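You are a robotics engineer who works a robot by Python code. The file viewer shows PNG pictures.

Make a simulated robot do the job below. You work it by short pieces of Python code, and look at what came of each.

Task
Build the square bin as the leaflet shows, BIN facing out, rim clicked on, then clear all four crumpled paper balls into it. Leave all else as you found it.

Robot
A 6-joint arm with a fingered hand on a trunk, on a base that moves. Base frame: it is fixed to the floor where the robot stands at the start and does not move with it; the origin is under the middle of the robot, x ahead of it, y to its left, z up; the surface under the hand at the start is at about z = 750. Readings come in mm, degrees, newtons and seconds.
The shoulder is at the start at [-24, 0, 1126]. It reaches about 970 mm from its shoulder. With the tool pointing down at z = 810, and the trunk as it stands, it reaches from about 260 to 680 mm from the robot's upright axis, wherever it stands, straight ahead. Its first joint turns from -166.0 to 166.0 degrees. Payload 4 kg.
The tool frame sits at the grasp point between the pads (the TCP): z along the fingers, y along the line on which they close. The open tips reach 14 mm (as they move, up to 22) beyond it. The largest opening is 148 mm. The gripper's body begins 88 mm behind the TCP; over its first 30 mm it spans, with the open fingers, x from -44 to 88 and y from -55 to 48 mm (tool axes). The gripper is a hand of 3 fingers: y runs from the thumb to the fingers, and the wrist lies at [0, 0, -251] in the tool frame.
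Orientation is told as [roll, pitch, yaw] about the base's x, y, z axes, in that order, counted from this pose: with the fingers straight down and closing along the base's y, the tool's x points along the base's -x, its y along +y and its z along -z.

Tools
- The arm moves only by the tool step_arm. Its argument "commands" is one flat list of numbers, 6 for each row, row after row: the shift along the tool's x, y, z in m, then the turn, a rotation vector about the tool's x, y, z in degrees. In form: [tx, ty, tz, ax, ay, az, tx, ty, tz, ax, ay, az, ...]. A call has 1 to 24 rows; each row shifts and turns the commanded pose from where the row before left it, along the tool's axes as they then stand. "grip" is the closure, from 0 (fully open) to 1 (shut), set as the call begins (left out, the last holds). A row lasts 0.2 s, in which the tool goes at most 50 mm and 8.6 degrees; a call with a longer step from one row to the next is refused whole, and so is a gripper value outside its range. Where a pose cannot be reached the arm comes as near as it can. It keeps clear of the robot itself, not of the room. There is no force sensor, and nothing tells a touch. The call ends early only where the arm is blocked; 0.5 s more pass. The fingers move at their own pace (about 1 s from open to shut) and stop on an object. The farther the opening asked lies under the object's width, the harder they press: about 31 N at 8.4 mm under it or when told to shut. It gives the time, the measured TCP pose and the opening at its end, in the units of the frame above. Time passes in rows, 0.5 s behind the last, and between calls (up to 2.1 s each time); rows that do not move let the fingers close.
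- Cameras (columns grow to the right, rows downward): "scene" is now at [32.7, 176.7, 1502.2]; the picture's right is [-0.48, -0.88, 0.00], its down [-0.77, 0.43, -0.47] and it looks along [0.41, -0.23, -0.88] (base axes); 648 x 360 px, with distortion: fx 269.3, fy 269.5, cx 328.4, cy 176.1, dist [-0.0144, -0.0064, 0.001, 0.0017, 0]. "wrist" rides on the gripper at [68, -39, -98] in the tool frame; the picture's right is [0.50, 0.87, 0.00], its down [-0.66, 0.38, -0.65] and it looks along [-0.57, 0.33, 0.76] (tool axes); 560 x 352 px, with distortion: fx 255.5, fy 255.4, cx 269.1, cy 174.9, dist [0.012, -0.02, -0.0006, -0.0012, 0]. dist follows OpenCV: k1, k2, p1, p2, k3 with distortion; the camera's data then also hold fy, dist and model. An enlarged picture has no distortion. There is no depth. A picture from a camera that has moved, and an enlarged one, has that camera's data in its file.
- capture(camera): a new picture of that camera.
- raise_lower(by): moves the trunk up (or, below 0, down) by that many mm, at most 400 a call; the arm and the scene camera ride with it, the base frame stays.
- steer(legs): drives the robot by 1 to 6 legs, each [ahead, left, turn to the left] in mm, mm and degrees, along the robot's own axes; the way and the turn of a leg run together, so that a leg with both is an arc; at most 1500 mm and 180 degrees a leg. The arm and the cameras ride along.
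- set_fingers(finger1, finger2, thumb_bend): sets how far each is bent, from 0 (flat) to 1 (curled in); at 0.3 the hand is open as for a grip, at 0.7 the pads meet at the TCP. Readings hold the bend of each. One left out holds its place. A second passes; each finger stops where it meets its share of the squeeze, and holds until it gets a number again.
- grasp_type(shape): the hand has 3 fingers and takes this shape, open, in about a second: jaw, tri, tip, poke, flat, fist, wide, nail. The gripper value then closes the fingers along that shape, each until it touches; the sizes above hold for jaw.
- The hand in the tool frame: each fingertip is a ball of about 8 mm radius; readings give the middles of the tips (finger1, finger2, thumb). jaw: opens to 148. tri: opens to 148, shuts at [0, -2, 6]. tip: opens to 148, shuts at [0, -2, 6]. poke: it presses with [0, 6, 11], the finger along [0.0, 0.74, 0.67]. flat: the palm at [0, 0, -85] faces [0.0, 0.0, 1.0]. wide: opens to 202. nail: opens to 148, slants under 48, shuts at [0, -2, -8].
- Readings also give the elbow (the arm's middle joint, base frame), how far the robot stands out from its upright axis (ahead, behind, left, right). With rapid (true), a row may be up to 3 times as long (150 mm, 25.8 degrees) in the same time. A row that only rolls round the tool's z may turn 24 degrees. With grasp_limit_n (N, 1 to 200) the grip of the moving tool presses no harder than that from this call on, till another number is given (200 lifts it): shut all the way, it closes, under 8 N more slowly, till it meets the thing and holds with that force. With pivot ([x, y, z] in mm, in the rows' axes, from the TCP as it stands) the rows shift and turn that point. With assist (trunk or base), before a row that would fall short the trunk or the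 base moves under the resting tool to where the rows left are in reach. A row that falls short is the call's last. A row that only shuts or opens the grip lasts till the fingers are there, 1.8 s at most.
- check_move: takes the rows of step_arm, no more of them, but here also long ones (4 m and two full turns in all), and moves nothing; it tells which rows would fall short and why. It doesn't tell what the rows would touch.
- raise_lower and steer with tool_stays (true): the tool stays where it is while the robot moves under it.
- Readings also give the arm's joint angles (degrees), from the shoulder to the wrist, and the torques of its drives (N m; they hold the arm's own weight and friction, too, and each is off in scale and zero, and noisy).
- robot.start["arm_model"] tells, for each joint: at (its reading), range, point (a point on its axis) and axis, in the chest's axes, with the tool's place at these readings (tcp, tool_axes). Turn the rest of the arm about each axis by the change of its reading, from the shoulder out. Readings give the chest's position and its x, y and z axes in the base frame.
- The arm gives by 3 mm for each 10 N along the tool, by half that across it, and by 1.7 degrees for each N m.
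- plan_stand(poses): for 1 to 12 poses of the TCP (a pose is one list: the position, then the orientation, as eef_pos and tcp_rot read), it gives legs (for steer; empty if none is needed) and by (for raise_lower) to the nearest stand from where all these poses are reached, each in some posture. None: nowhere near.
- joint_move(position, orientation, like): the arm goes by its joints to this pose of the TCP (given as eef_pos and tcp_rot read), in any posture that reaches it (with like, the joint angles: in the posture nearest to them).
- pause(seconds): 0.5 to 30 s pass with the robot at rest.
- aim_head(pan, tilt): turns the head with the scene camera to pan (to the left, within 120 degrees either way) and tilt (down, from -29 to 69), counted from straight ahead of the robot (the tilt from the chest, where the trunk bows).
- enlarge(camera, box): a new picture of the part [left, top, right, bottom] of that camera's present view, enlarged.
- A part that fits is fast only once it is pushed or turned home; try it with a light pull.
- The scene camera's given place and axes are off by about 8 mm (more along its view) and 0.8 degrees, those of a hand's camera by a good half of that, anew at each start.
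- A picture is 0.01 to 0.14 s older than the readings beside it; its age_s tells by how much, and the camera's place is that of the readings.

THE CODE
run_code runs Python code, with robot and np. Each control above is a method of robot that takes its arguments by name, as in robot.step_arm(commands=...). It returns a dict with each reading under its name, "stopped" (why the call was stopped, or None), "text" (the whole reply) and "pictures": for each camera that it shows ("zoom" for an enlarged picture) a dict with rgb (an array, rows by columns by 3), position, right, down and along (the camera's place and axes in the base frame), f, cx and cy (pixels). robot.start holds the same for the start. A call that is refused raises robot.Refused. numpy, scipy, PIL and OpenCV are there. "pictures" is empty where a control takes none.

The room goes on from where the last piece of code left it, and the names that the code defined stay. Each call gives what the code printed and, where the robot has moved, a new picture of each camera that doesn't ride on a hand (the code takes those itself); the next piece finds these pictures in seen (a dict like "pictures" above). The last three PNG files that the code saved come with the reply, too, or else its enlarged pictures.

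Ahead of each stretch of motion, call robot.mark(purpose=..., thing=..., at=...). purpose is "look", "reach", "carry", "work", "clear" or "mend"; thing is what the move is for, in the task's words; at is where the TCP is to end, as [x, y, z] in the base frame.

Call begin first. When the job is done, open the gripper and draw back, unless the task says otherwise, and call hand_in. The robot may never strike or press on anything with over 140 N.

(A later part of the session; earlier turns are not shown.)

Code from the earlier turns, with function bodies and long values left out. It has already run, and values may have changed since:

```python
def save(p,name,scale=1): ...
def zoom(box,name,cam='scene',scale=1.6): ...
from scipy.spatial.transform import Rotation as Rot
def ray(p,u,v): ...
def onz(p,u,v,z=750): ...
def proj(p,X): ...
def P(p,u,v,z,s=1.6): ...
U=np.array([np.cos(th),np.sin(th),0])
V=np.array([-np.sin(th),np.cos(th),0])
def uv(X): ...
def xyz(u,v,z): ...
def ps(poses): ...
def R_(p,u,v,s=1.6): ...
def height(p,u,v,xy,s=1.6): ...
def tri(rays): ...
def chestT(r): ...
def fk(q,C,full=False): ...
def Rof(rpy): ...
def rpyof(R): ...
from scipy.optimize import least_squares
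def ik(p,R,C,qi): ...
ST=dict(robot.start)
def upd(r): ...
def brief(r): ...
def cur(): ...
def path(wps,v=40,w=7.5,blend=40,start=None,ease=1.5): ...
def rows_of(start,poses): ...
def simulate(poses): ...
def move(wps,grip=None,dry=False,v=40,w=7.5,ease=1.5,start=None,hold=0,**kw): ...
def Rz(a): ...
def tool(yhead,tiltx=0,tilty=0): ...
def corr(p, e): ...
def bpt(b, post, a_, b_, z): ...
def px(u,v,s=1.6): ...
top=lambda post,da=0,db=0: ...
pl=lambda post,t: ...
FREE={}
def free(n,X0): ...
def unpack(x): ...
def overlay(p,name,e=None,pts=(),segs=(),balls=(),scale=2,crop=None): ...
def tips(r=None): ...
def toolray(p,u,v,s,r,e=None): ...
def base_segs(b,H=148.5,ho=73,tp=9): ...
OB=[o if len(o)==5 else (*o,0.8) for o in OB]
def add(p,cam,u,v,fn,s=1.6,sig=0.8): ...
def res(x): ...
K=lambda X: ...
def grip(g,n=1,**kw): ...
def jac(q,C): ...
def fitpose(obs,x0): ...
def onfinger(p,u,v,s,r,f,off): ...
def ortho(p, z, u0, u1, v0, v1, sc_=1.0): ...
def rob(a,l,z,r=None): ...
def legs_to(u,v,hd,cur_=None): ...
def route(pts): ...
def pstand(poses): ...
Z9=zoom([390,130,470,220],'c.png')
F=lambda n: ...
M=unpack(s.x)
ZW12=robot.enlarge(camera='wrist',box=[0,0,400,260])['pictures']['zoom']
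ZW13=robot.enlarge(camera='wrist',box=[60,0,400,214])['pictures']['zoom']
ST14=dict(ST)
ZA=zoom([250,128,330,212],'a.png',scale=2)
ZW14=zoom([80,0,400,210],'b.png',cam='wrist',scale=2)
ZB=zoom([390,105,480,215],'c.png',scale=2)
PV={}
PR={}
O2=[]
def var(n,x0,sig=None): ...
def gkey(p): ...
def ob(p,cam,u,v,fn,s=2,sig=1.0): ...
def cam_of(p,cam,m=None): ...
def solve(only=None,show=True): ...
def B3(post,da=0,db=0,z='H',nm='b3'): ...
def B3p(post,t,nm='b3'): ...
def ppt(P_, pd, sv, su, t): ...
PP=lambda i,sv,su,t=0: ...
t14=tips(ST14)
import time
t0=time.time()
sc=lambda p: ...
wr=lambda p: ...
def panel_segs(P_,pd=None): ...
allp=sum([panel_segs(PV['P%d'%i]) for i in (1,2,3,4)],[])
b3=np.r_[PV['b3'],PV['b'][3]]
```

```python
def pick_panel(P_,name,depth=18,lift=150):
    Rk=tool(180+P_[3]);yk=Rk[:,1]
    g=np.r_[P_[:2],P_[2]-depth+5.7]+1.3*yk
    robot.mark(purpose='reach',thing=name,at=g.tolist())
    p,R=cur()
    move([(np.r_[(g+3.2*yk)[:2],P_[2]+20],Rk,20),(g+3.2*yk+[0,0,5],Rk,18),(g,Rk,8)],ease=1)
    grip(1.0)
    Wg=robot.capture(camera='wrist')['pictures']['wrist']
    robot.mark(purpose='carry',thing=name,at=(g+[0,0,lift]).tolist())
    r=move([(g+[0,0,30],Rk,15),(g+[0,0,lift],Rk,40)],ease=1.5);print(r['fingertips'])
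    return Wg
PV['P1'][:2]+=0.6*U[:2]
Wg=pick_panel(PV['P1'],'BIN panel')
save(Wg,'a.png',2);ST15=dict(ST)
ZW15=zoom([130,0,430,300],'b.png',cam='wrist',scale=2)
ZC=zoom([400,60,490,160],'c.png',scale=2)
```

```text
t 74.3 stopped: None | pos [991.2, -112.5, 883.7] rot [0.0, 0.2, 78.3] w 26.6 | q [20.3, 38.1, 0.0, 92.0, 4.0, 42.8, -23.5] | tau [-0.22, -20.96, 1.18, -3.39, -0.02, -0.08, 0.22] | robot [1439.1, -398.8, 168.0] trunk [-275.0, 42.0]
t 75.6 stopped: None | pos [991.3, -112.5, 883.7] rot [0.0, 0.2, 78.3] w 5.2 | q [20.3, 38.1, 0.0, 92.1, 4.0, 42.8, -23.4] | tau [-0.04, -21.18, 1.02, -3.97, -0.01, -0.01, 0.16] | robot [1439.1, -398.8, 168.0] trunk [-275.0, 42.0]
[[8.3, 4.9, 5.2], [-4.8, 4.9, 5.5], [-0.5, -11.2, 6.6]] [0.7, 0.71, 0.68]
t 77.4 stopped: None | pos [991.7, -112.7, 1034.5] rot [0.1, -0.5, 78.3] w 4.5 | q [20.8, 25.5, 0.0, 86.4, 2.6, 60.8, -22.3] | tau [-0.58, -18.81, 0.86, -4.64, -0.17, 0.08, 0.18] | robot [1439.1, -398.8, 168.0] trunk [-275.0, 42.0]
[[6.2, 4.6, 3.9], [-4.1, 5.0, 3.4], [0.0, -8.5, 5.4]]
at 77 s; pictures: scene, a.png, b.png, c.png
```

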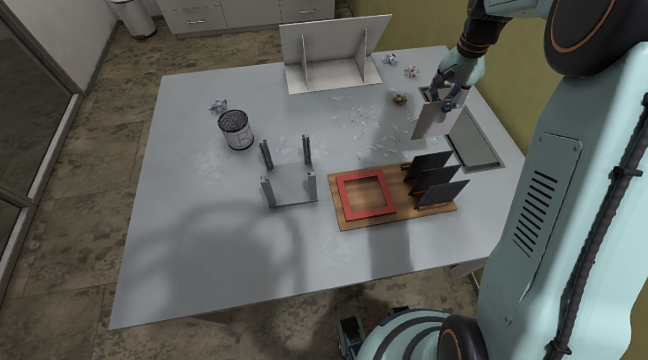

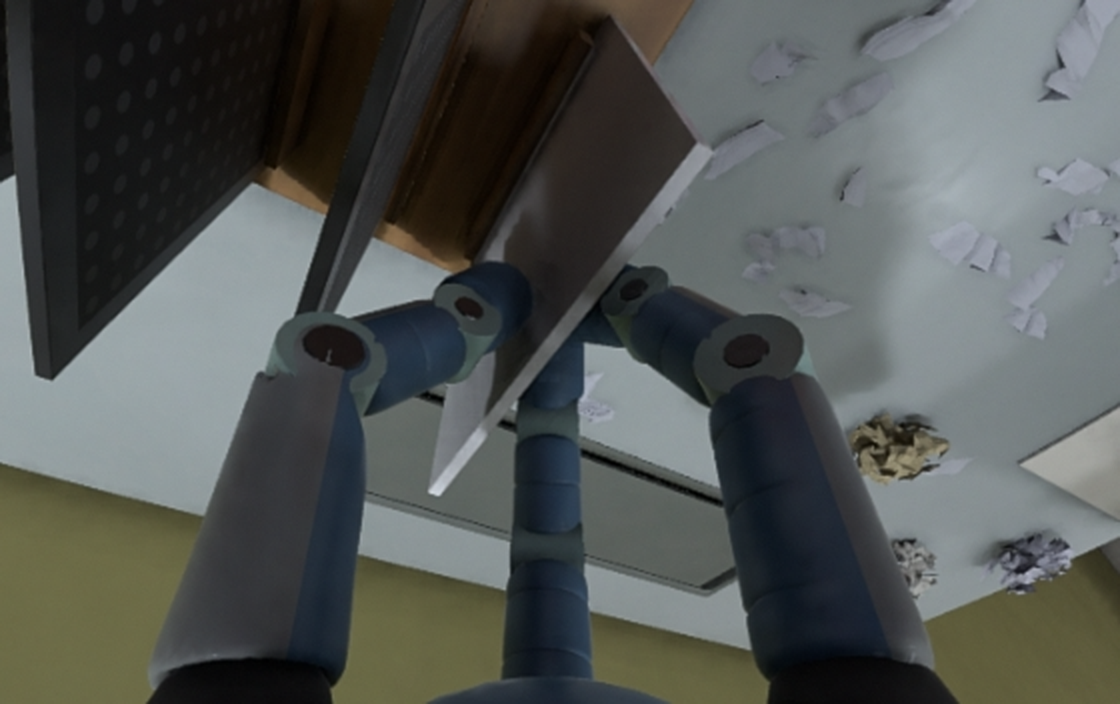

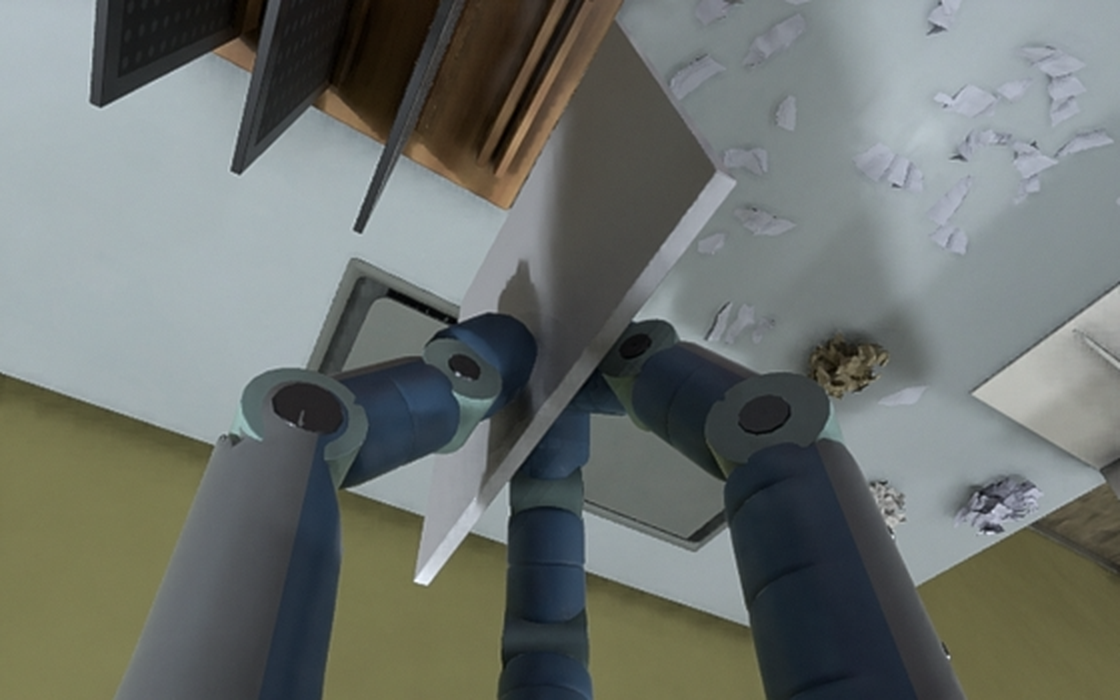

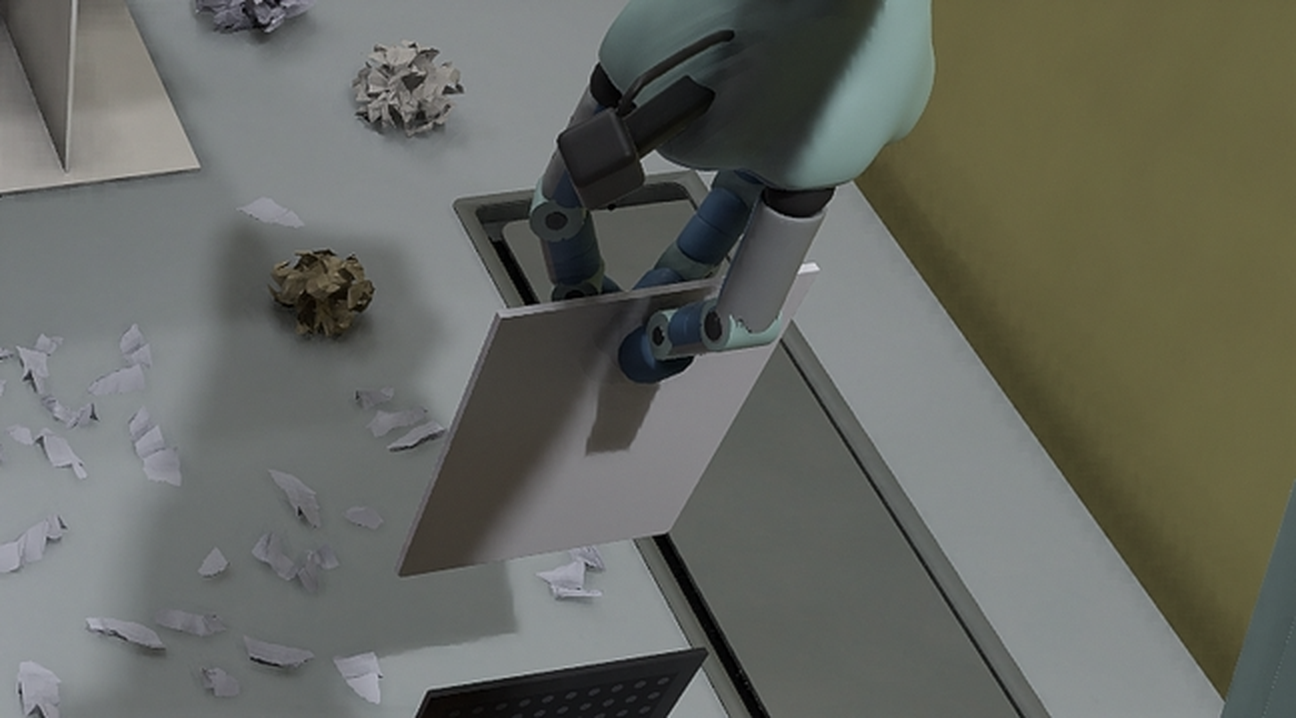

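```python
def hpt(h,pd,sx,sy,t):
    # h: pose of the panel's top-edge middle in the tool frame (3 + rotvec deg); sx,sy along tool x,y
    return h[:3]+Rot.from_rotvec(np.radians(h[3:])).as_matrix()@np.array([sx*pd[0]/2,sy*pd[1]/2,t*pd[2]])
def HP(nm,r,sx,sy,t):
    p=np.array(r['eef_pos']);R=Rof(r['tcp_rot'])
    return lambda m:p+R@hpt(m[nm],m['pd'],sx,sy,t)
var('h1',[0,-1,-13,0,0,0],[10,1.5,10,10,10,10])
for a in [(718,169,1,-1,0),(737,181,1,1,0),(414,579,-1,-1,0),(429,585,-1,1,0),(616,19,1,-1,1)]: ob(ZW15,'w',a[0],a[1],HP('h1',ST15,*a[2:]),sig=2)
for a in [(496,313,1,1,0),(500,320,1,-1,0),(815,263,-1,1,0),(819,269,-1,-1,0),(400,576,1,-1,1),(670,532,-1,-1,1)]: ob(ZC,'s',a[0],a[1],HP('h1',ST15,*a[2:]),sig=.7)
rr=solve()
for k in ('es','ew','b','bd','b3','pd','P1','P2','P3','P4','h1'): print(k,PV[k])
print(rr[-11:].round(1))
for k,v in PV.items():
    if k[0]=='g': print(k,v)
print([hpt(PV['h1'],PV['pd'],sx,0,1) for sx in(-1,1)])
```

```text
rms 0.69 worst [(np.int64(12), 's', [-3.1, -1.3]), (np.int64(42), 's', [-0.0, -2.1]), (np.int64(33), 's', [-2.0, 0.9]), (np.int64(45), 's', [-1.5, -2.0]), (np.int64(41), 'w', [1.1, 1.9])]
es [ 2.69 -0.75 -0.96  0.24  0.6   0.07]
ew [-1.05 -2.26 -3.77 -0.09 -0.1   0.37]
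b [ 364.12 -488.14  -18.53  754.08]
bd [ 73.11 149.12  75.     9.96]
b3 [ 897.54 -516.78   77.12]
pd [117.81   3.54 136.54]
P1 [ 992.19 -111.78  897.35  -11.59   -0.01]
P2 [1038.77 -117.82  892.78  -11.8    -1.09]
P3 [1089.88 -131.36  896.78  -11.74   -0.41]
P4 [1138.22 -138.98  893.83  -11.59   -0.39]
h1 [ -0.42  -0.17 -14.96   0.1   -0.06  -0.87]
[[ 0.  -0.2]
 [ 0.1 -0.2]
 [ 1.   1.2]
 [-0.8 -0.8]
 [-0.5  0.3]
 [ 0.7 -0.7]
 [ 0.7 -0.6]
 [-0.9  0.8]
 [-0.3  1.4]
 [-0.9  0.1]
 [ 0.9 -0.9]]
g7.3_-1059.1_1526.1 [-0.76  0.85  0.09  0.04 -0.03 -0.01]
g59.9_169.3_1542.3 [-1.14  1.22 -1.01 -0.11  0.   -0.04]
g206.6_-349.5_1009.5 [-0.49  0.17  0.03 -0.01 -0.04  0.  ]
g317.3_-589.1_1048.5 [-0.   -1.28 -0.12  0.05  0.01 -0.  ]
g432.4_-922.3_1098.4 [ 0.04 -0.09  0.1  -0.05  0.    0.01]
g7.2_-1059.1_1526.1 [-0.96  0.37  0.09 -0.03 -0.06  0.  ]
g1350.8_-585.7_1507.3 [ 1.03 -0.62  0.16  0.04  0.06 -0.07]
g1040.9_-374.6_1099.8 [-0.01  0.53  0.23 -0.04 -0.02  0.03]
g1351.5_-585.7_1507.3 [ 0.86 -1.49  0.31  0.02  0.04  0.07]
g1019.3_-575.4_1055.2 [ 0.26 -0.01 -0.19  0.04  0.03  0.01]
g1019.8_-575.4_949.5 [ 0.49  0.58 -0.15 -0.01  0.02 -0.  ]
g1020.7_-191.0_1030.9 [-0.25 -0.01  0.3   0.04  0.01  0.02]
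g1014.3_-187.2_1133.9 [-0.12 -0.35 -0.33 -0.02 -0.02 -0.04]
g1351.7_-585.8_1507.3 [ 1.27 -0.47  0.18  0.03  0.02  0.05]
[array([-59.47,   0.49, 121.52]), array([ 58.33,  -1.31, 121.65])]
at 77 s; pictures: none, as the robot has not moved
```

```python
def slot_pose(side,h,above,nm='b3'):
    # side: heading (deg, base's own frame) of the slot's outward normal; flip -> fingers inside
    b_=PV[nm];ang,flip=side
    c=np.r_[b_[:2],PV['b'][3]+PV['bd'][1]+above]+Rz(b_[2]+ang)@np.array([PV['bd'][0]-6.2,0,0])
    Rpan=tool(b_[2]+ang+(180 if flip else 0))
    R=Rpan@Rot.from_rotvec(np.radians(h[3:])).as_matrix().T
    return c-R@hpt(h,PV['pd'],0,0,1),R
pt,Rt=slot_pose((90,False),PV['h1'],7);print(uv(pt),rpyof(Rt))
p,R=cur()
wp=[((p+pt)/2+[0,0,18],None),(pt+[0,0,14]+V*25,Rt),(pt,Rt,15)]
move(wp,dry=True)
robot.mark(purpose='carry',thing='BIN panel',at=(pt-[0,0,146]).tolist())
r=move(wp,ease=2);ST16=dict(ST);print(pt)
W16=robot.capture(camera='wrist')['pictures']['wrist']
def bsegs(nm='b3'): return base_segs(np.r_[PV[nm],PV['b'][3]],PV['bd'][1],PV['bd'][0],PV['bd'][3])
ZW16=zoom([170,0,400,170],'a.png',cam='wrist',scale=2)
overlay(wr(ZW16),'b.png',segs=bsegs())
ZD=zoom([240,110,340,212],'c.png',scale=2)
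```

```text
[ 918.25 -318.28 1031.79] [ 0.1   0.06 76.24]
rows 14 ik err 0.0 qmin [-21.48  23.49   0.    62.53  -2.91  60.27 -21.11] qmax [19.69 39.21  0.   88.2   2.43 71.28 23.92] qend [-21.48  39.21   0.    62.53  -2.91  71.1   23.92]
every row is in reach
fingertips at the last pose, as now bent (base frame): [[826.0, -507.0, 1029.0], [829.0, -497.0, 1029.0], [841.0, -505.0, 1028.0]]
t 80.4 stopped: None | pos [833.0, -500.4, 1034.1] rot [-0.2, 0.3, 76.2] w 4.5 | q [-21.3, 39.1, 0.0, 62.3, -2.5, 71.6, 23.6] | tau [-1.47, -23.23, 0.7, -5.12, 0.02, -0.08, 0.07] | robot [1439.1, -398.8, 168.0] trunk [-275.0, 42.0]
[ 832.01 -502.24 1031.79]
at 80 s; pictures: scene, a.png, b.png, c.png
```

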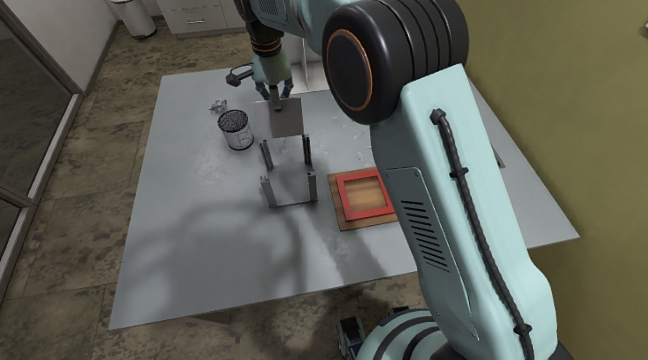

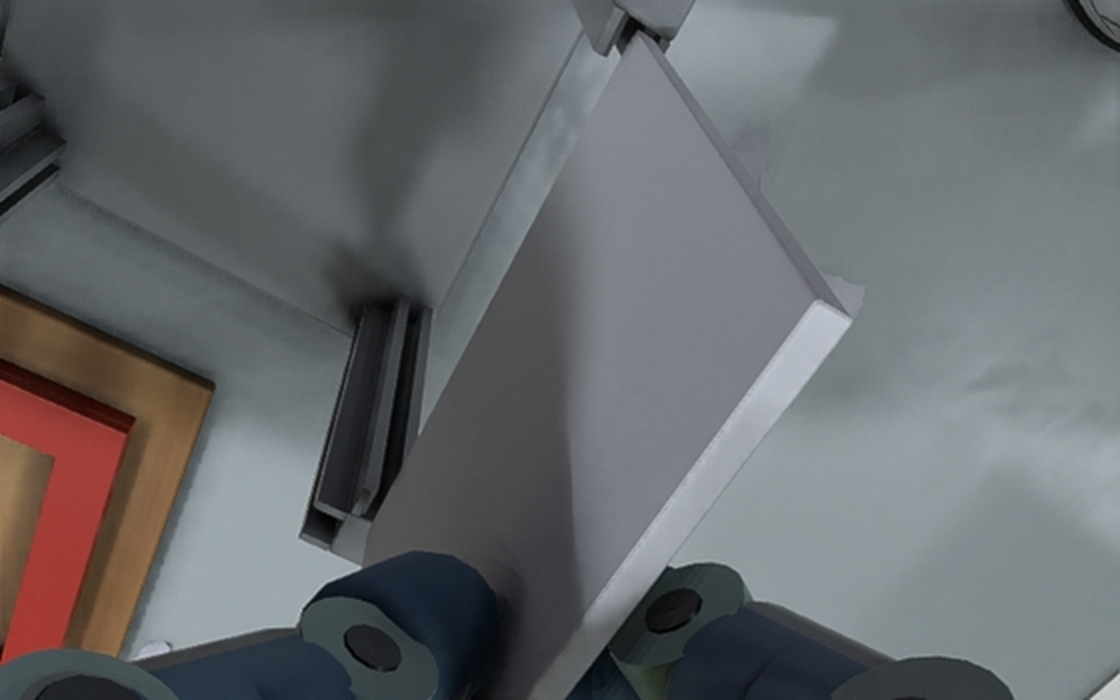

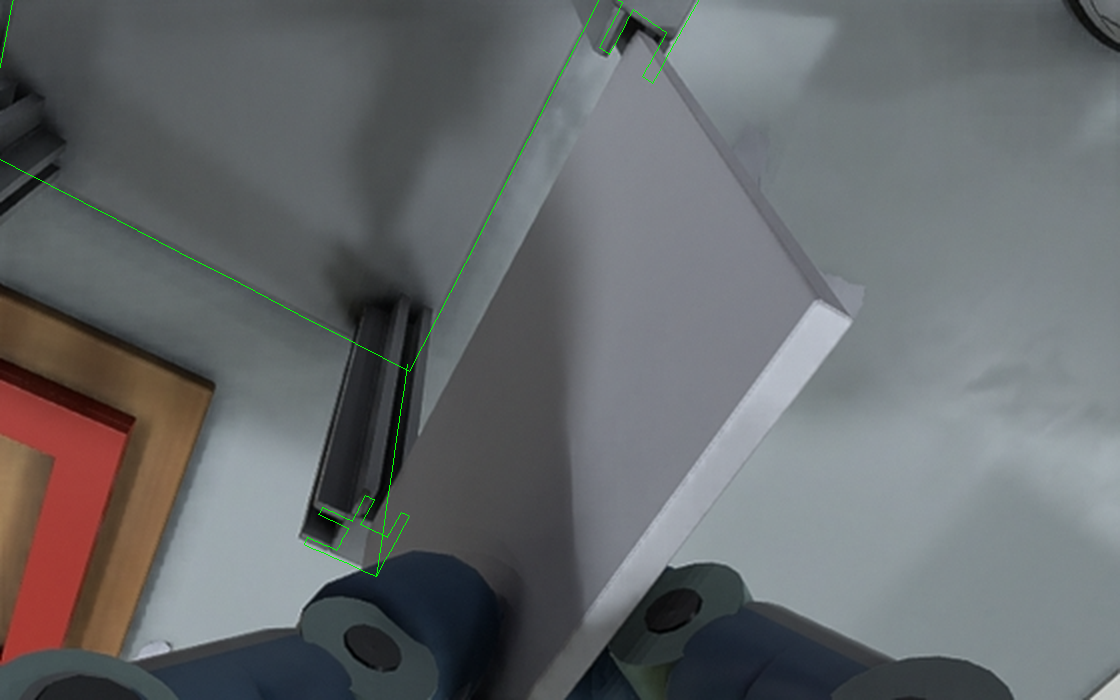

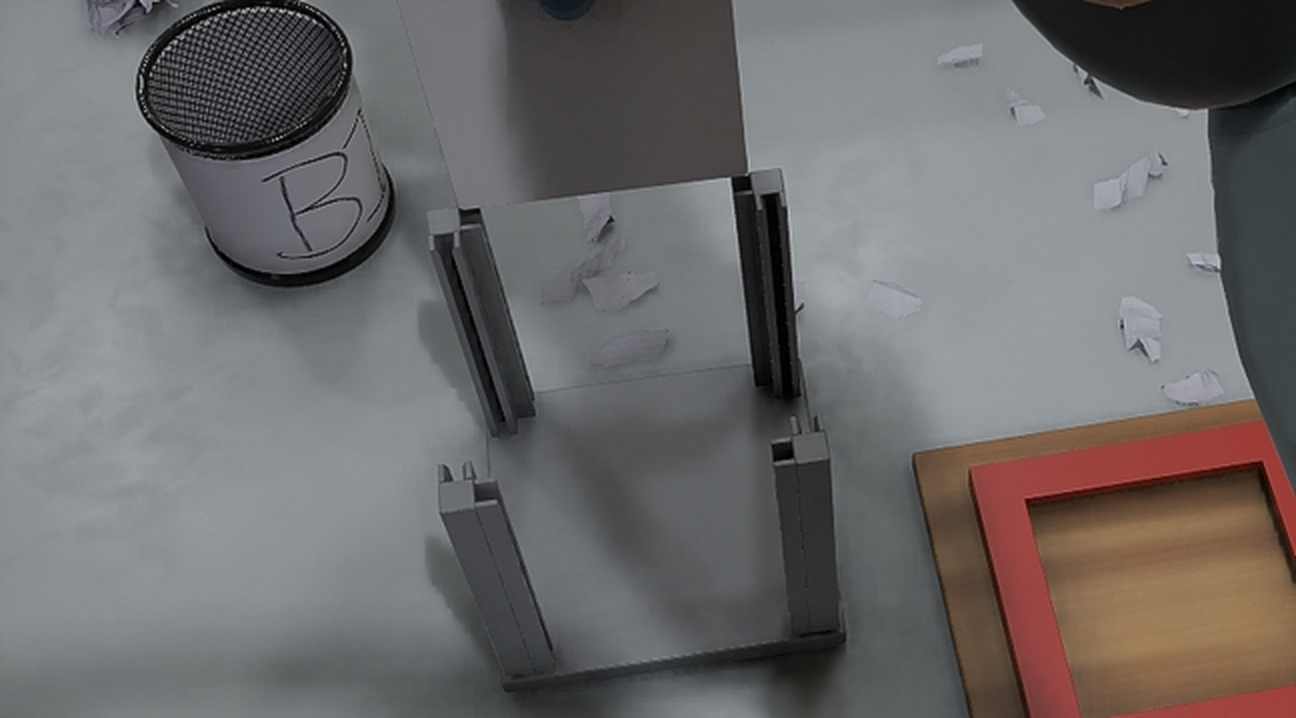

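```python
ZE=zoom([255,125,320,150],'a.png',scale=2)
ZW16a=zoom([275,0,345,44],'b.png',cam='wrist',scale=2)
ZW16b=zoom([205,100,285,150],'c.png',cam='wrist',scale=2)
```

```text
at 80 s; pictures: a.png, b.png, c.png
```

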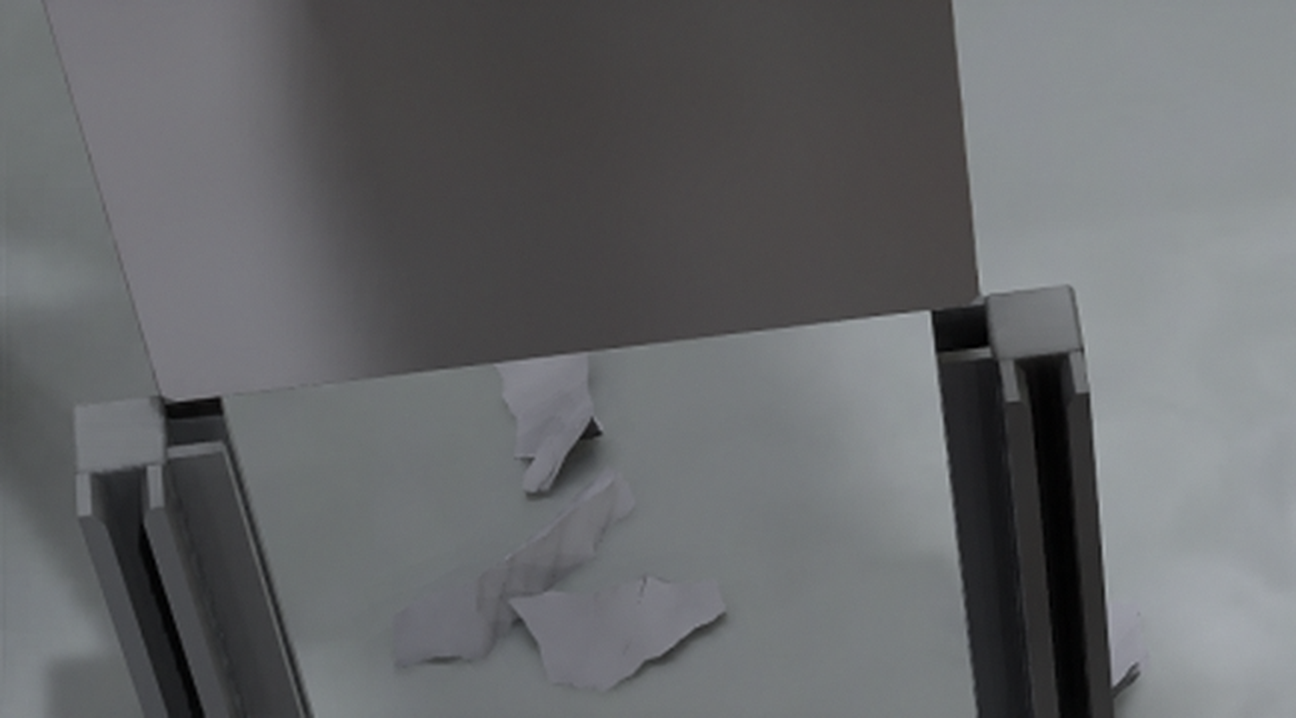

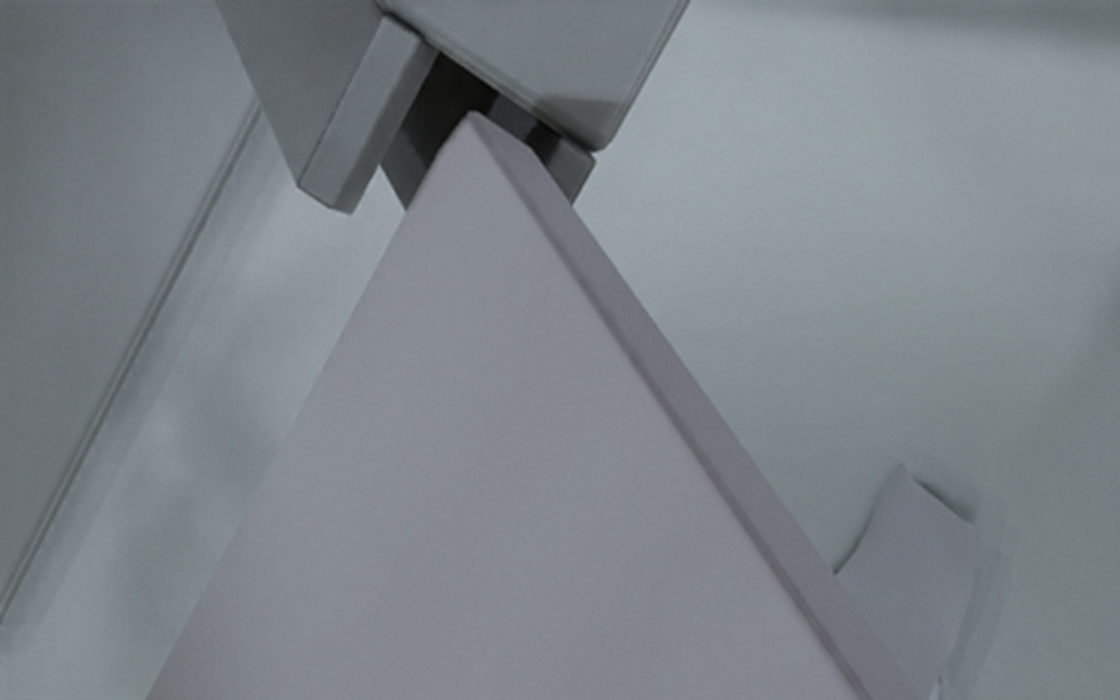

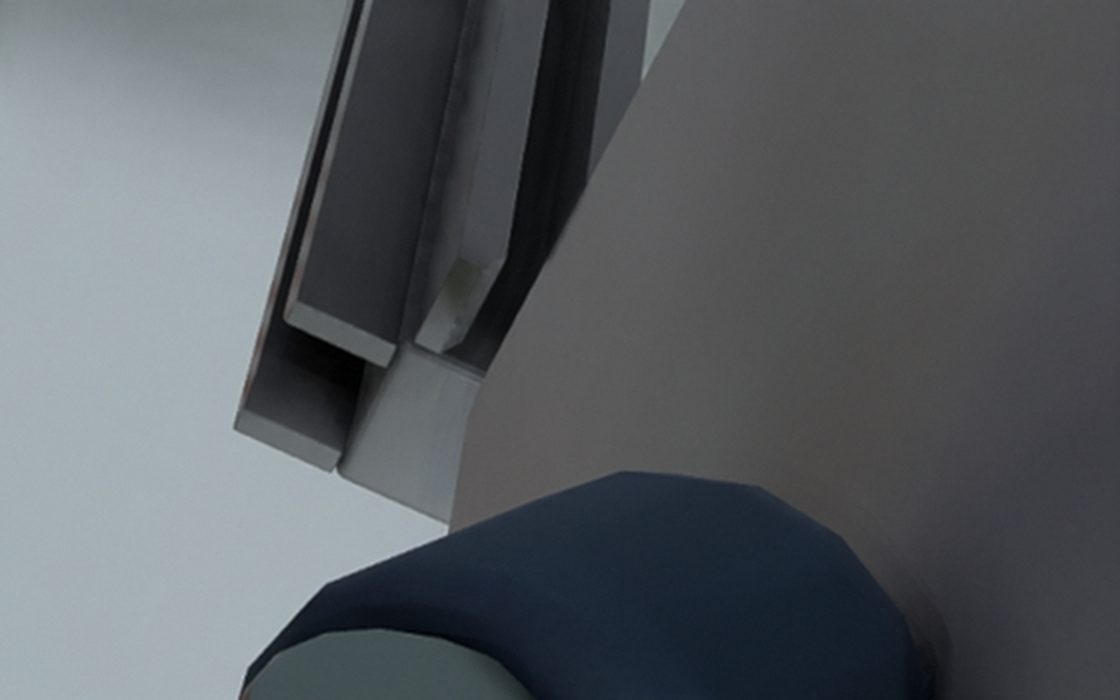

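```python
ob(ZE,'s',74,405,B3('FL'),sig=.3);ob(ZE,'s',1072,285,B3('BL'),sig=.3)
ob(ZW16a,'w',605,152,B3('FL',12.4,0),sig=1);ob(ZW16a,'w',298,186,B3('FL',20.3,12.1),sig=1)
ob(ZW16b,'w',233,429,B3('BL',.3,20.3),sig=1);ob(ZW16b,'w',336,470,B3('BL',0,12.4),sig=1);ob(ZW16b,'w',459,257,B3('BL',20.3,12.1),sig=1)
ob(ZW16,'w',432,308,B3('BL',20.3,.3,'tp'),sig=2)
var('h1b',PV['h1'],[1,1,1,.7,.7,.7])
H=lambda *a:HP('h1b',ST16,*a)
ob(ZE,'s',162,402,H(1,-1,1),sig=.3);ob(ZE,'s',981,305,H(-1,-1,1),sig=.3)
ob(ZW16a,'w',468,103,H(1,-1,1),sig=1);ob(ZW16b,'w',471,404,H(-1,-1,1),sig=1.5)
ob(ZW16,'w',817,299,H(1,-1,0),sig=2);ob(ZW16,'w',852,321,H(1,1,0),sig=2)
rr=solve()
for k in ('es','ew','b','bd','b3','pd','h1','h1b',gkey(ZW16)): print(k,PV[k])
print(rr[-14:].round(1).tolist())
def inbase(X,nm='b3'): b_=PV[nm];return Rz(-b_[2])@(X-np.r_[b_[:2],PV['b'][3]+PV['bd'][1]])
m=dict(PV)
for sx in (1,-1): print(inbase(H(sx,0,1)(m)),inbase(H(sx,0,0)(m)))
print('groove y',PV['bd'][0]-6.2,'groove bottom x',PV['bd'][0]-12.4)
```

```text
rms 0.73 worst [(np.int64(12), 's', [-2.8, -1.5]), (np.int64(116), 'w', [1.3, -2.3]), (np.int64(96), 's', [-2.2, 0.4]), (np.int64(117), 'w', [2.1, -0.8]), (np.int64(33), 's', [-2.0, 1.1])]
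es [ 2.1  -1.74 -1.12  0.22  0.66  0.09]
ew [-1.55 -1.77 -5.33 -0.15 -0.03  0.3 ]
b [ 364.06 -488.37  -18.56  755.67]
bd [ 72.87 149.05  74.88   9.82]
b3 [ 898.48 -516.9    76.99]
pd [118.16   3.59 136.65]
h1 [ -0.39  -0.44 -16.14   0.08  -0.08  -0.97]
h1b [  0.87  -0.04 -14.29   0.05   0.04  -1.06]
g852.8_-576.7_1132.6 [-0.13  0.76 -0.62 -0.05  0.01 -0.05]
[[1.0, -0.3], [-0.2, 0.1], [-0.9, -0.2], [1.3, -2.3], [2.1, -0.8], [0.4, 1.0], [-1.6, 1.3], [-0.9, 1.1], [-0.1, 0.3], [-0.5, -0.2], [0.0, 0.4], [-0.5, -0.0], [0.3, 0.3], [-0.4, -0.1]]
[-59.34  66.68   7.38] [-58.53  67.26 144.02]
[58.81 67.22  6.67] [ 59.63  67.8  143.32]
groove y 66.66791630793546 groove bottom x 60.46791630793546
at 80 s; pictures: none, as the robot has not moved
```

```python
def bvec(x,y,z,nm='b3'): return Rz(PV[nm][2])@np.array([x,y,z],float)
p,R=cur()
robot.mark(purpose='work',thing='BIN panel',at=(p-[0,0,147]).tolist())
r=move([(p+bvec(.2,-.2,-18),R,7),(p+bvec(-.3,-.7,-135),R,25),(p+bvec(-.3,-.7,-147),R,8)],ease=1.5);print(p,r['fingertips'])
ST17=dict(ST)
ZW17=zoom([80,0,480,260],'a.png',cam='wrist',scale=2)
ZF2=zoom([240,110,340,212],'b.png',scale=2)
```

```text
t 82.9 stopped: None | pos [833.1, -503.5, 887.0] rot [-0.2, 0.3, 76.3] w 4.4 | q [-20.7, 48.7, 0.0, 69.3, -2.8, 55.0, 23.8] | tau [-1.65, -24.02, 1.38, -4.02, -0.03, 0.06, 0.09] | robot [1439.1, -398.8, 168.0] trunk [-275.0, 42.0]
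[ 833.  -500.4 1034.1] [[6.2, 4.6, 3.9], [-4.1, 5.0, 3.4], [0.0, -8.5, 5.4]]
at 83 s; pictures: scene, a.png, b.png
```

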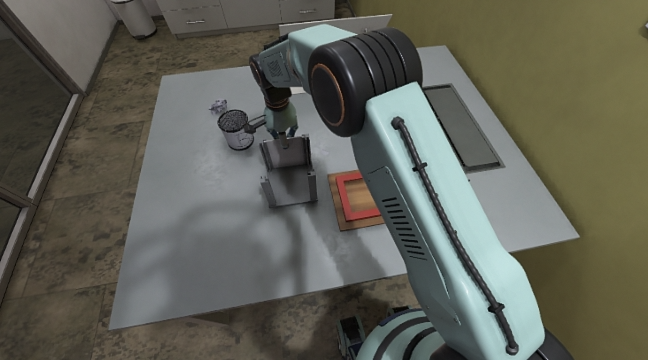

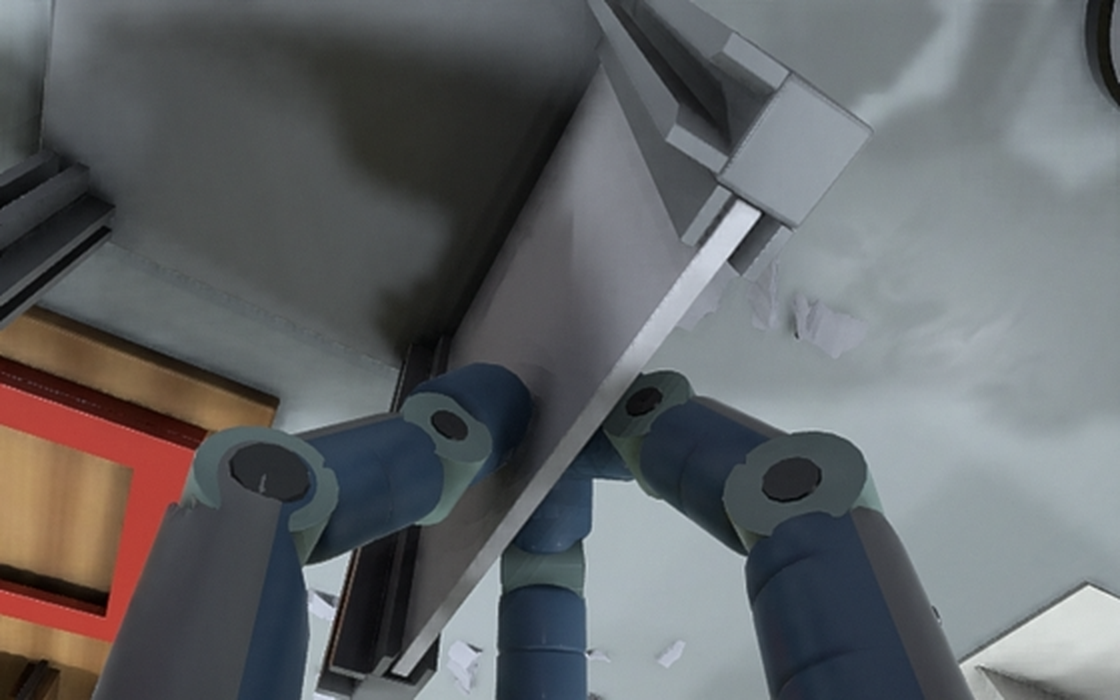

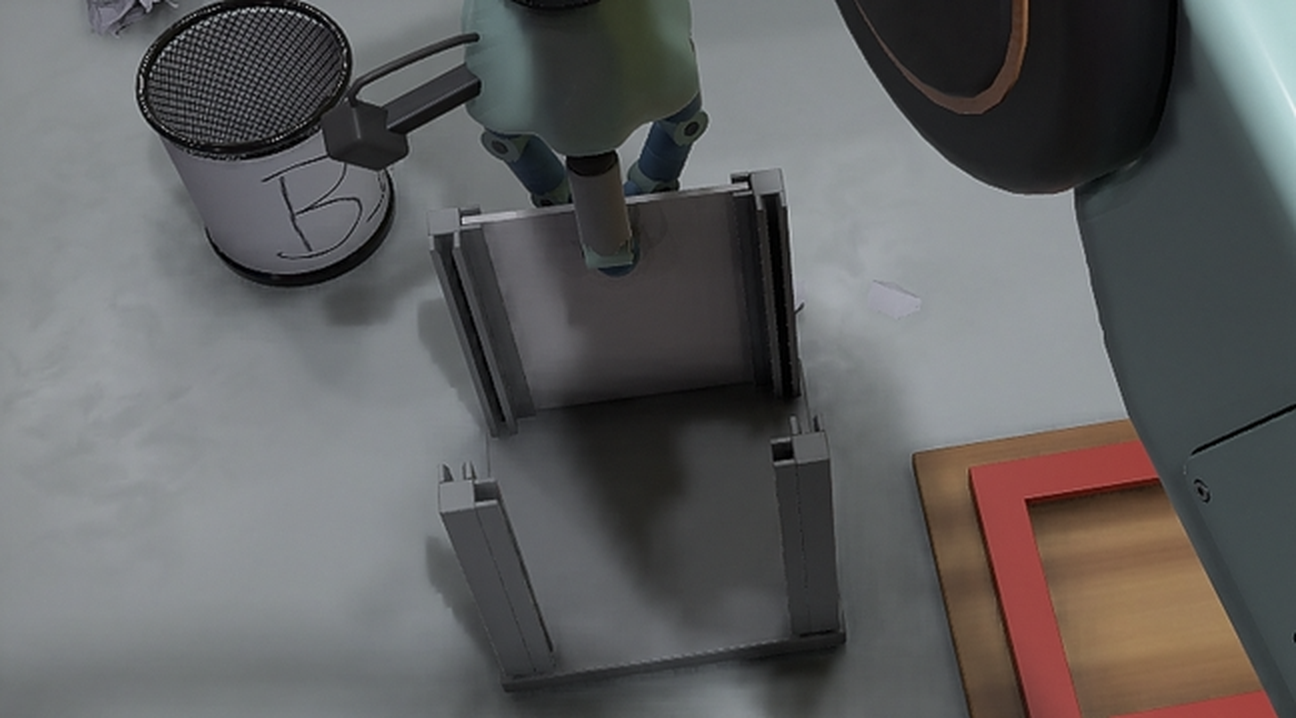

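```python
for a in [(355,231,2,1,1,0),(364,233,2,1,-1,0),(232,172,3,1,1,0),(243,174,3,1,-1,0),(90,103,4,1,1,0),(102,106,4,1,-1,0)]: ob(ZW15,'w',a[0],a[1],PP(*a[2:]),sig=1.5)
ob(ZW17,'w',874,131,B3('FL'),sig=2);ob(ZW17,'w',794,228,B3('FL',12.4,0),sig=2)
rr=solve()
for k in ('es','ew','b','bd','b3','pd','P1','P2','P3','P4'): print(k,PV[k],uv(PV[k][:3]) if k[0]=='P' else '')
print(rr[-8:].round(1).tolist())
```

```text
rms 0.77 worst [(np.int64(12), 's', [-2.8, -1.5]), (np.int64(116), 'w', [1.3, -2.4]), (np.int64(33), 's', [-2.0, 1.1]), (np.int64(117), 'w', [2.0, -0.7]), (np.int64(41), 'w', [1.1, 1.9])]
es [ 1.91 -2.03 -1.18  0.21  0.67  0.09] 
ew [-1.34 -1.67 -5.08 -0.14 -0.05  0.29] 
b [ 363.98 -488.43  -18.57  755.99] 
bd [ 72.82 149.06  74.88   9.93] 
b3 [ 898.86 -517.08   76.99] 
pd [117.88   3.61 136.16] 
P1 [ 992.82 -112.19  898.11  -11.47   -0.06] [994.45  96.68 898.11]
P2 [1041.34 -120.87  896.9   -11.79   -1.08] [1043.71   98.28  896.9 ]
P3 [1090.59 -131.52  897.47  -11.72   -0.54] [1094.1    98.1   897.47]
P4 [1140.15 -141.76  897.98  -11.57   -0.38] [1144.71   98.38  897.98]
[[0.4, -0.6], [-0.5, 1.6], [1.0, -1.8], [-0.8, 1.0], [0.8, -1.4], [-0.5, 1.2], [-0.9, 0.9], [1.4, -1.0]]
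at 83 s; pictures: none, as the robot has not moved
```

```python
p,R=cur()
robot.mark(purpose='work',thing='BIN panel',at=(p-[0,0,2.5]).tolist())
r=move([(p-[0,0,2.5],R,3)],ease=0.1)
robot.mark(purpose='clear',thing='BIN panel',at=(p+[0,0,55]).tolist())
r=grip(0.82)
ZW18=robot.enlarge(camera='wrist',box=[80,0,480,260])['pictures']['zoom'];save(ZW18,'a.png',2)
def fetch_panel(P_,name,depth=18,lift=152):
    Rk=tool(180+P_[3]);yk=Rk[:,1];p,R=cur()
    g=np.r_[P_[:2],P_[2]-depth+5.7]+1.5*yk;a=g+3.2*yk
    robot.mark(purpose='reach',thing=name,at=g.tolist())
    d=np.r_[(a-p)[:2],0];d/=np.linalg.norm(d)
    move([(np.r_[p[:2],935],R,28),(np.r_[(p+40*d)[:2],955],R,40),(np.r_[(a-40*d)[:2],955],Rk,45),(np.r_[a[:2],930],Rk,30),(a+[0,0,5],Rk,16),(g,Rk,8)],ease=1.3)
    grip(1.0)
    Wg=robot.capture(camera='wrist')['pictures']['wrist']
    robot.mark(purpose='carry',thing=name,at=(g+[0,0,lift]).tolist())
    p,R=cur()
    r=move([(p+[0,0,30],R,15),(p+[0,0,lift],R,40)],ease=1.5);print(g,r['fingertips'])
    return Wg
Wg=fetch_panel(PV['P2'],'first dark panel');ST19=dict(ST)
ZW19=zoom([130,0,430,300],'b.png',cam='wrist',scale=2)
ZC2=zoom([405,70,505,180],'c.png',scale=2)
ZA2=robot.enlarge(camera='scene',box=[250,128,330,212])['pictures']['zoom']
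```

```text
t 83.2 stopped: None | pos [833.2, -503.6, 886.8] rot [-0.1, 0.3, 76.3] w 4.5 | q [-20.7, 48.7, 0.0, 69.4, -2.8, 54.9, 23.8] | tau [-1.58, -20.62, 0.4, -3.08, 0.01, 0.04, 0.22] | robot [1439.1, -398.8, 168.0] trunk [-275.0, 42.0]
t 84.4 stopped: None | pos [832.1, -502.2, 885.1] rot [-0.2, 0.3, 76.3] w 28.2 | q [-20.7, 48.9, 0.0, 69.4, -2.8, 54.7, 23.8] | tau [-1.5, -24.4, 1.43, -3.97, -0.11, 0.01, 0.22] | robot [1439.1, -398.8, 168.0] trunk [-275.0, 42.0]
[[17.7, 9.9, 6.1], [-19.0, 10.5, 6.4], [0.5, -21.4, 5.8]] [0.63, 0.63, 0.62]
t 88.2 stopped: None | pos [1038.8, -121.0, 884.0] rot [0.4, 0.0, 78.4] w 27.2 | q [22.4, 33.1, 0.0, 102.7, 4.9, 37.0, -26.6] | tau [-0.2, -19.72, 0.15, -3.87, -0.08, 0.06, 0.13] | robot [1439.1, -398.8, 168.0] trunk [-275.0, 42.0]
t 89.5 stopped: None | pos [1038.8, -121.0, 883.8] rot [0.4, 0.0, 78.4] w 1.4 | q [22.4, 33.1, 0.0, 102.7, 4.9, 37.0, -26.6] | tau [-0.05, -19.61, 0.78, -3.16, -0.06, 0.1, 0.14] | robot [1439.1, -398.8, 168.0] trunk [-275.0, 42.0]
[[6.7, 3.7, 5.1], [-5.2, 4.6, 5.5], [0.0, -9.6, 6.9]] [0.71, 0.71, 0.69]
t 91.3 stopped: None | pos [1038.2, -120.3, 1037.5] rot [0.4, -0.1, 78.4] w 1.9 | q [23.3, 19.2, 0.0, 96.9, 3.7, 56.7, -25.6] | tau [-1.3, -16.33, 1.43, -4.94, -0.06, 0.16, 0.19] | robot [1439.1, -398.8, 168.0] trunk [-275.0, 42.0]
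[1039.87 -120.57  884.6 ] [[4.4, 4.0, 5.0], [-4.0, 4.0, 4.3], [1.1, -8.9, 5.5]]
at 91 s; pictures: scene, a.png, b.png, c.png
```

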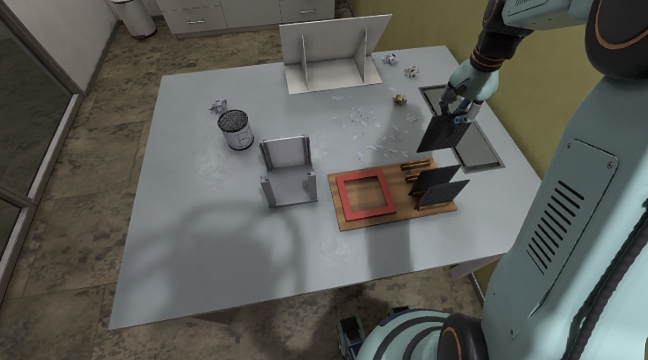

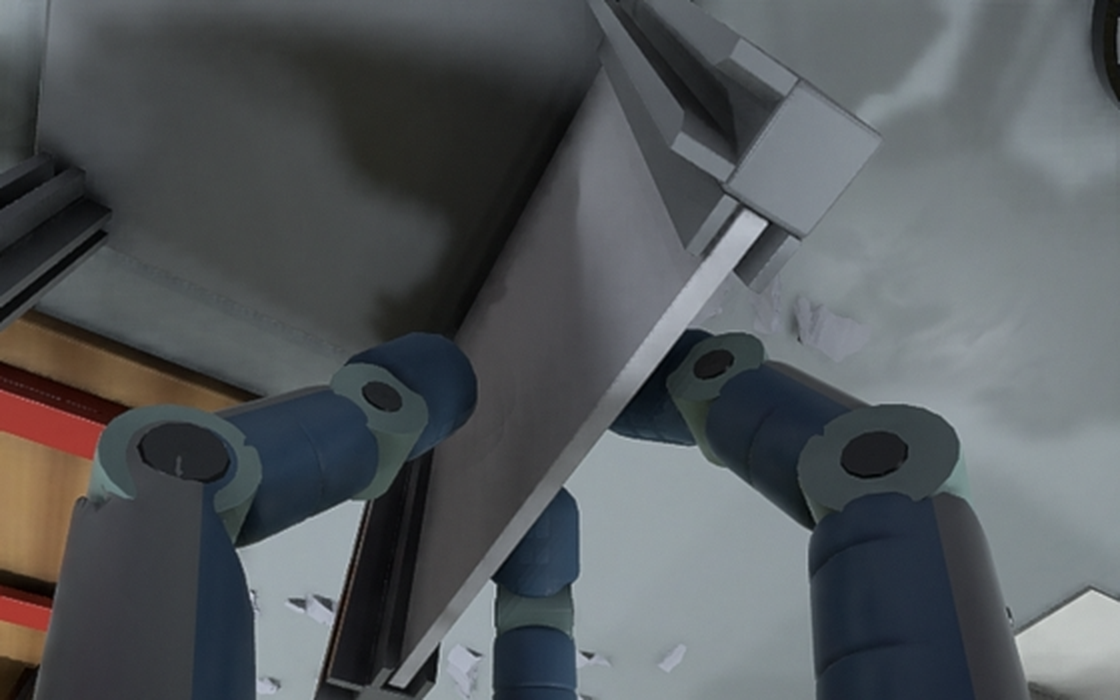

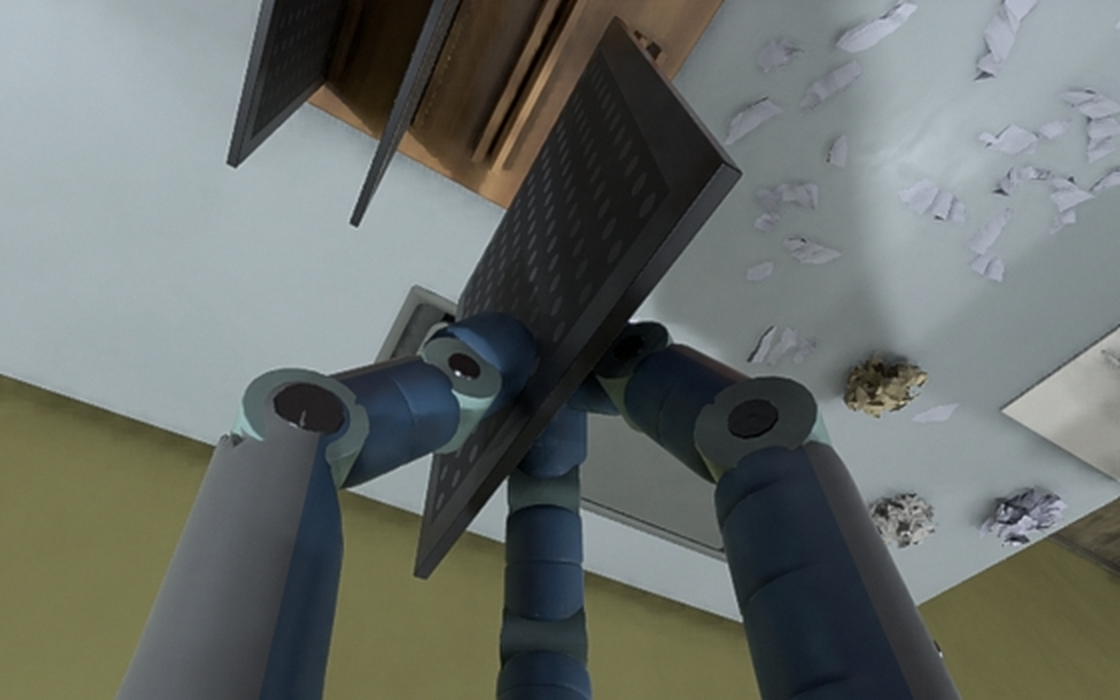

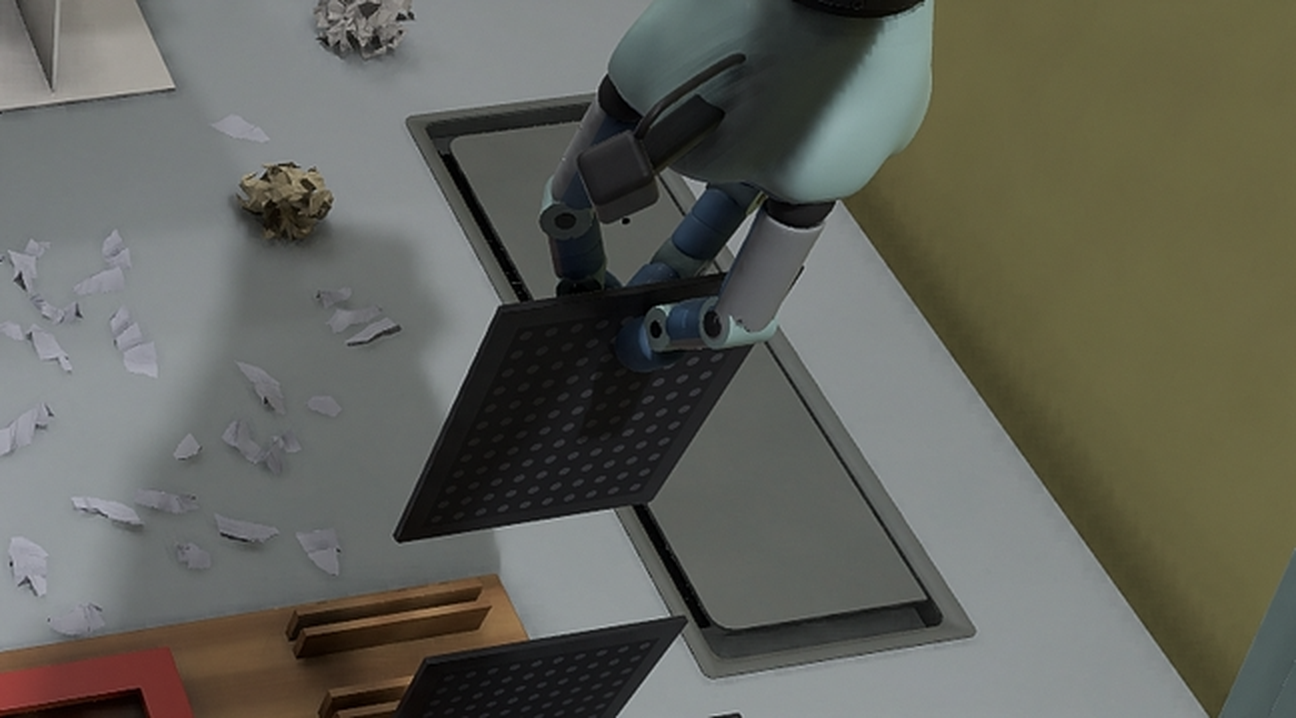

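```python
def fit_hand(nm,r,ZWp,wobs,ZSp,sobs,h0=None,sig=None):
    var(nm,[0,-0.3,-15,0,0,0] if h0 is None else h0,[10,1.,2,10,10,10] if sig is None else sig)
    n0=len(O2)
    for a in wobs: ob(ZWp,'w',a[0],a[1],HP(nm,r,*a[2:]),sig=2)
    for a in sobs: ob(ZSp,'s',a[0],a[1],HP(nm,r,*a[2:]),sig=.7)
    rr=solve(only=[nm,gkey(ZWp),gkey(ZSp)],show=False);print(nm,PV[nm],rr[n0:].round(1).tolist())
    print([hpt(PV[nm],PV['pd'],sx,0,1) for sx in(-1,1)])
fit_hand('h2',ST19,ZW19,[(724,162,1,-1,0),(743,173,1,1,0),(415,573,-1,-1,0),(427,580,-1,1,0),(615,15,1,-1,1)],ZC2,[(498,307,1,1,0),(397,543,1,-1,1),(647,503,-1,-1,1)])
overlay(sc(ZA2),'a.png',segs=bsegs())
pt,Rt=slot_pose((180,False),PV['h2'],8);print(uv(pt),rpyof(Rt))
p,R=cur()
wp=[(p+(pt-p)*0.15+[0,0,16],None),(pt+[0,0,18]+V*30,Rt),(pt,Rt,15)]
move(wp,dry=True,w=8.3)
```

```text
h2 [  0.69  -0.92 -14.51   0.6   -0.13  -0.36] [[-0.1, -0.4], [-0.0, 0.8], [-0.3, 1.1], [0.6, -1.6], [0.2, -0.5], [-0.2, 0.4], [-1.4, 0.1], [3.4, -0.8]]
[array([-58.57,  -1.97, 121.5 ]), array([ 59.31,  -2.71, 121.77])]
[ 984.88 -386.56 1034.7 ] [  0.6    0.13 166.63]
rows 17 ik err 0.0 qmin [-29.91  15.24   0.    72.91  -3.48  56.54 -59.06] qmax [ 22.11  33.79   0.    99.69   3.48  66.75 -18.81] qend [-29.91  33.79   0.    72.91  -3.48  66.56 -57.65]
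every row is in reach
fingertips at the last pose, as now bent (base frame): [[887.0, -589.0, 1028.0], [878.0, -586.0, 1028.0], [885.0, -575.0, 1028.0]]
at 91 s; pictures: scene, a.png
```

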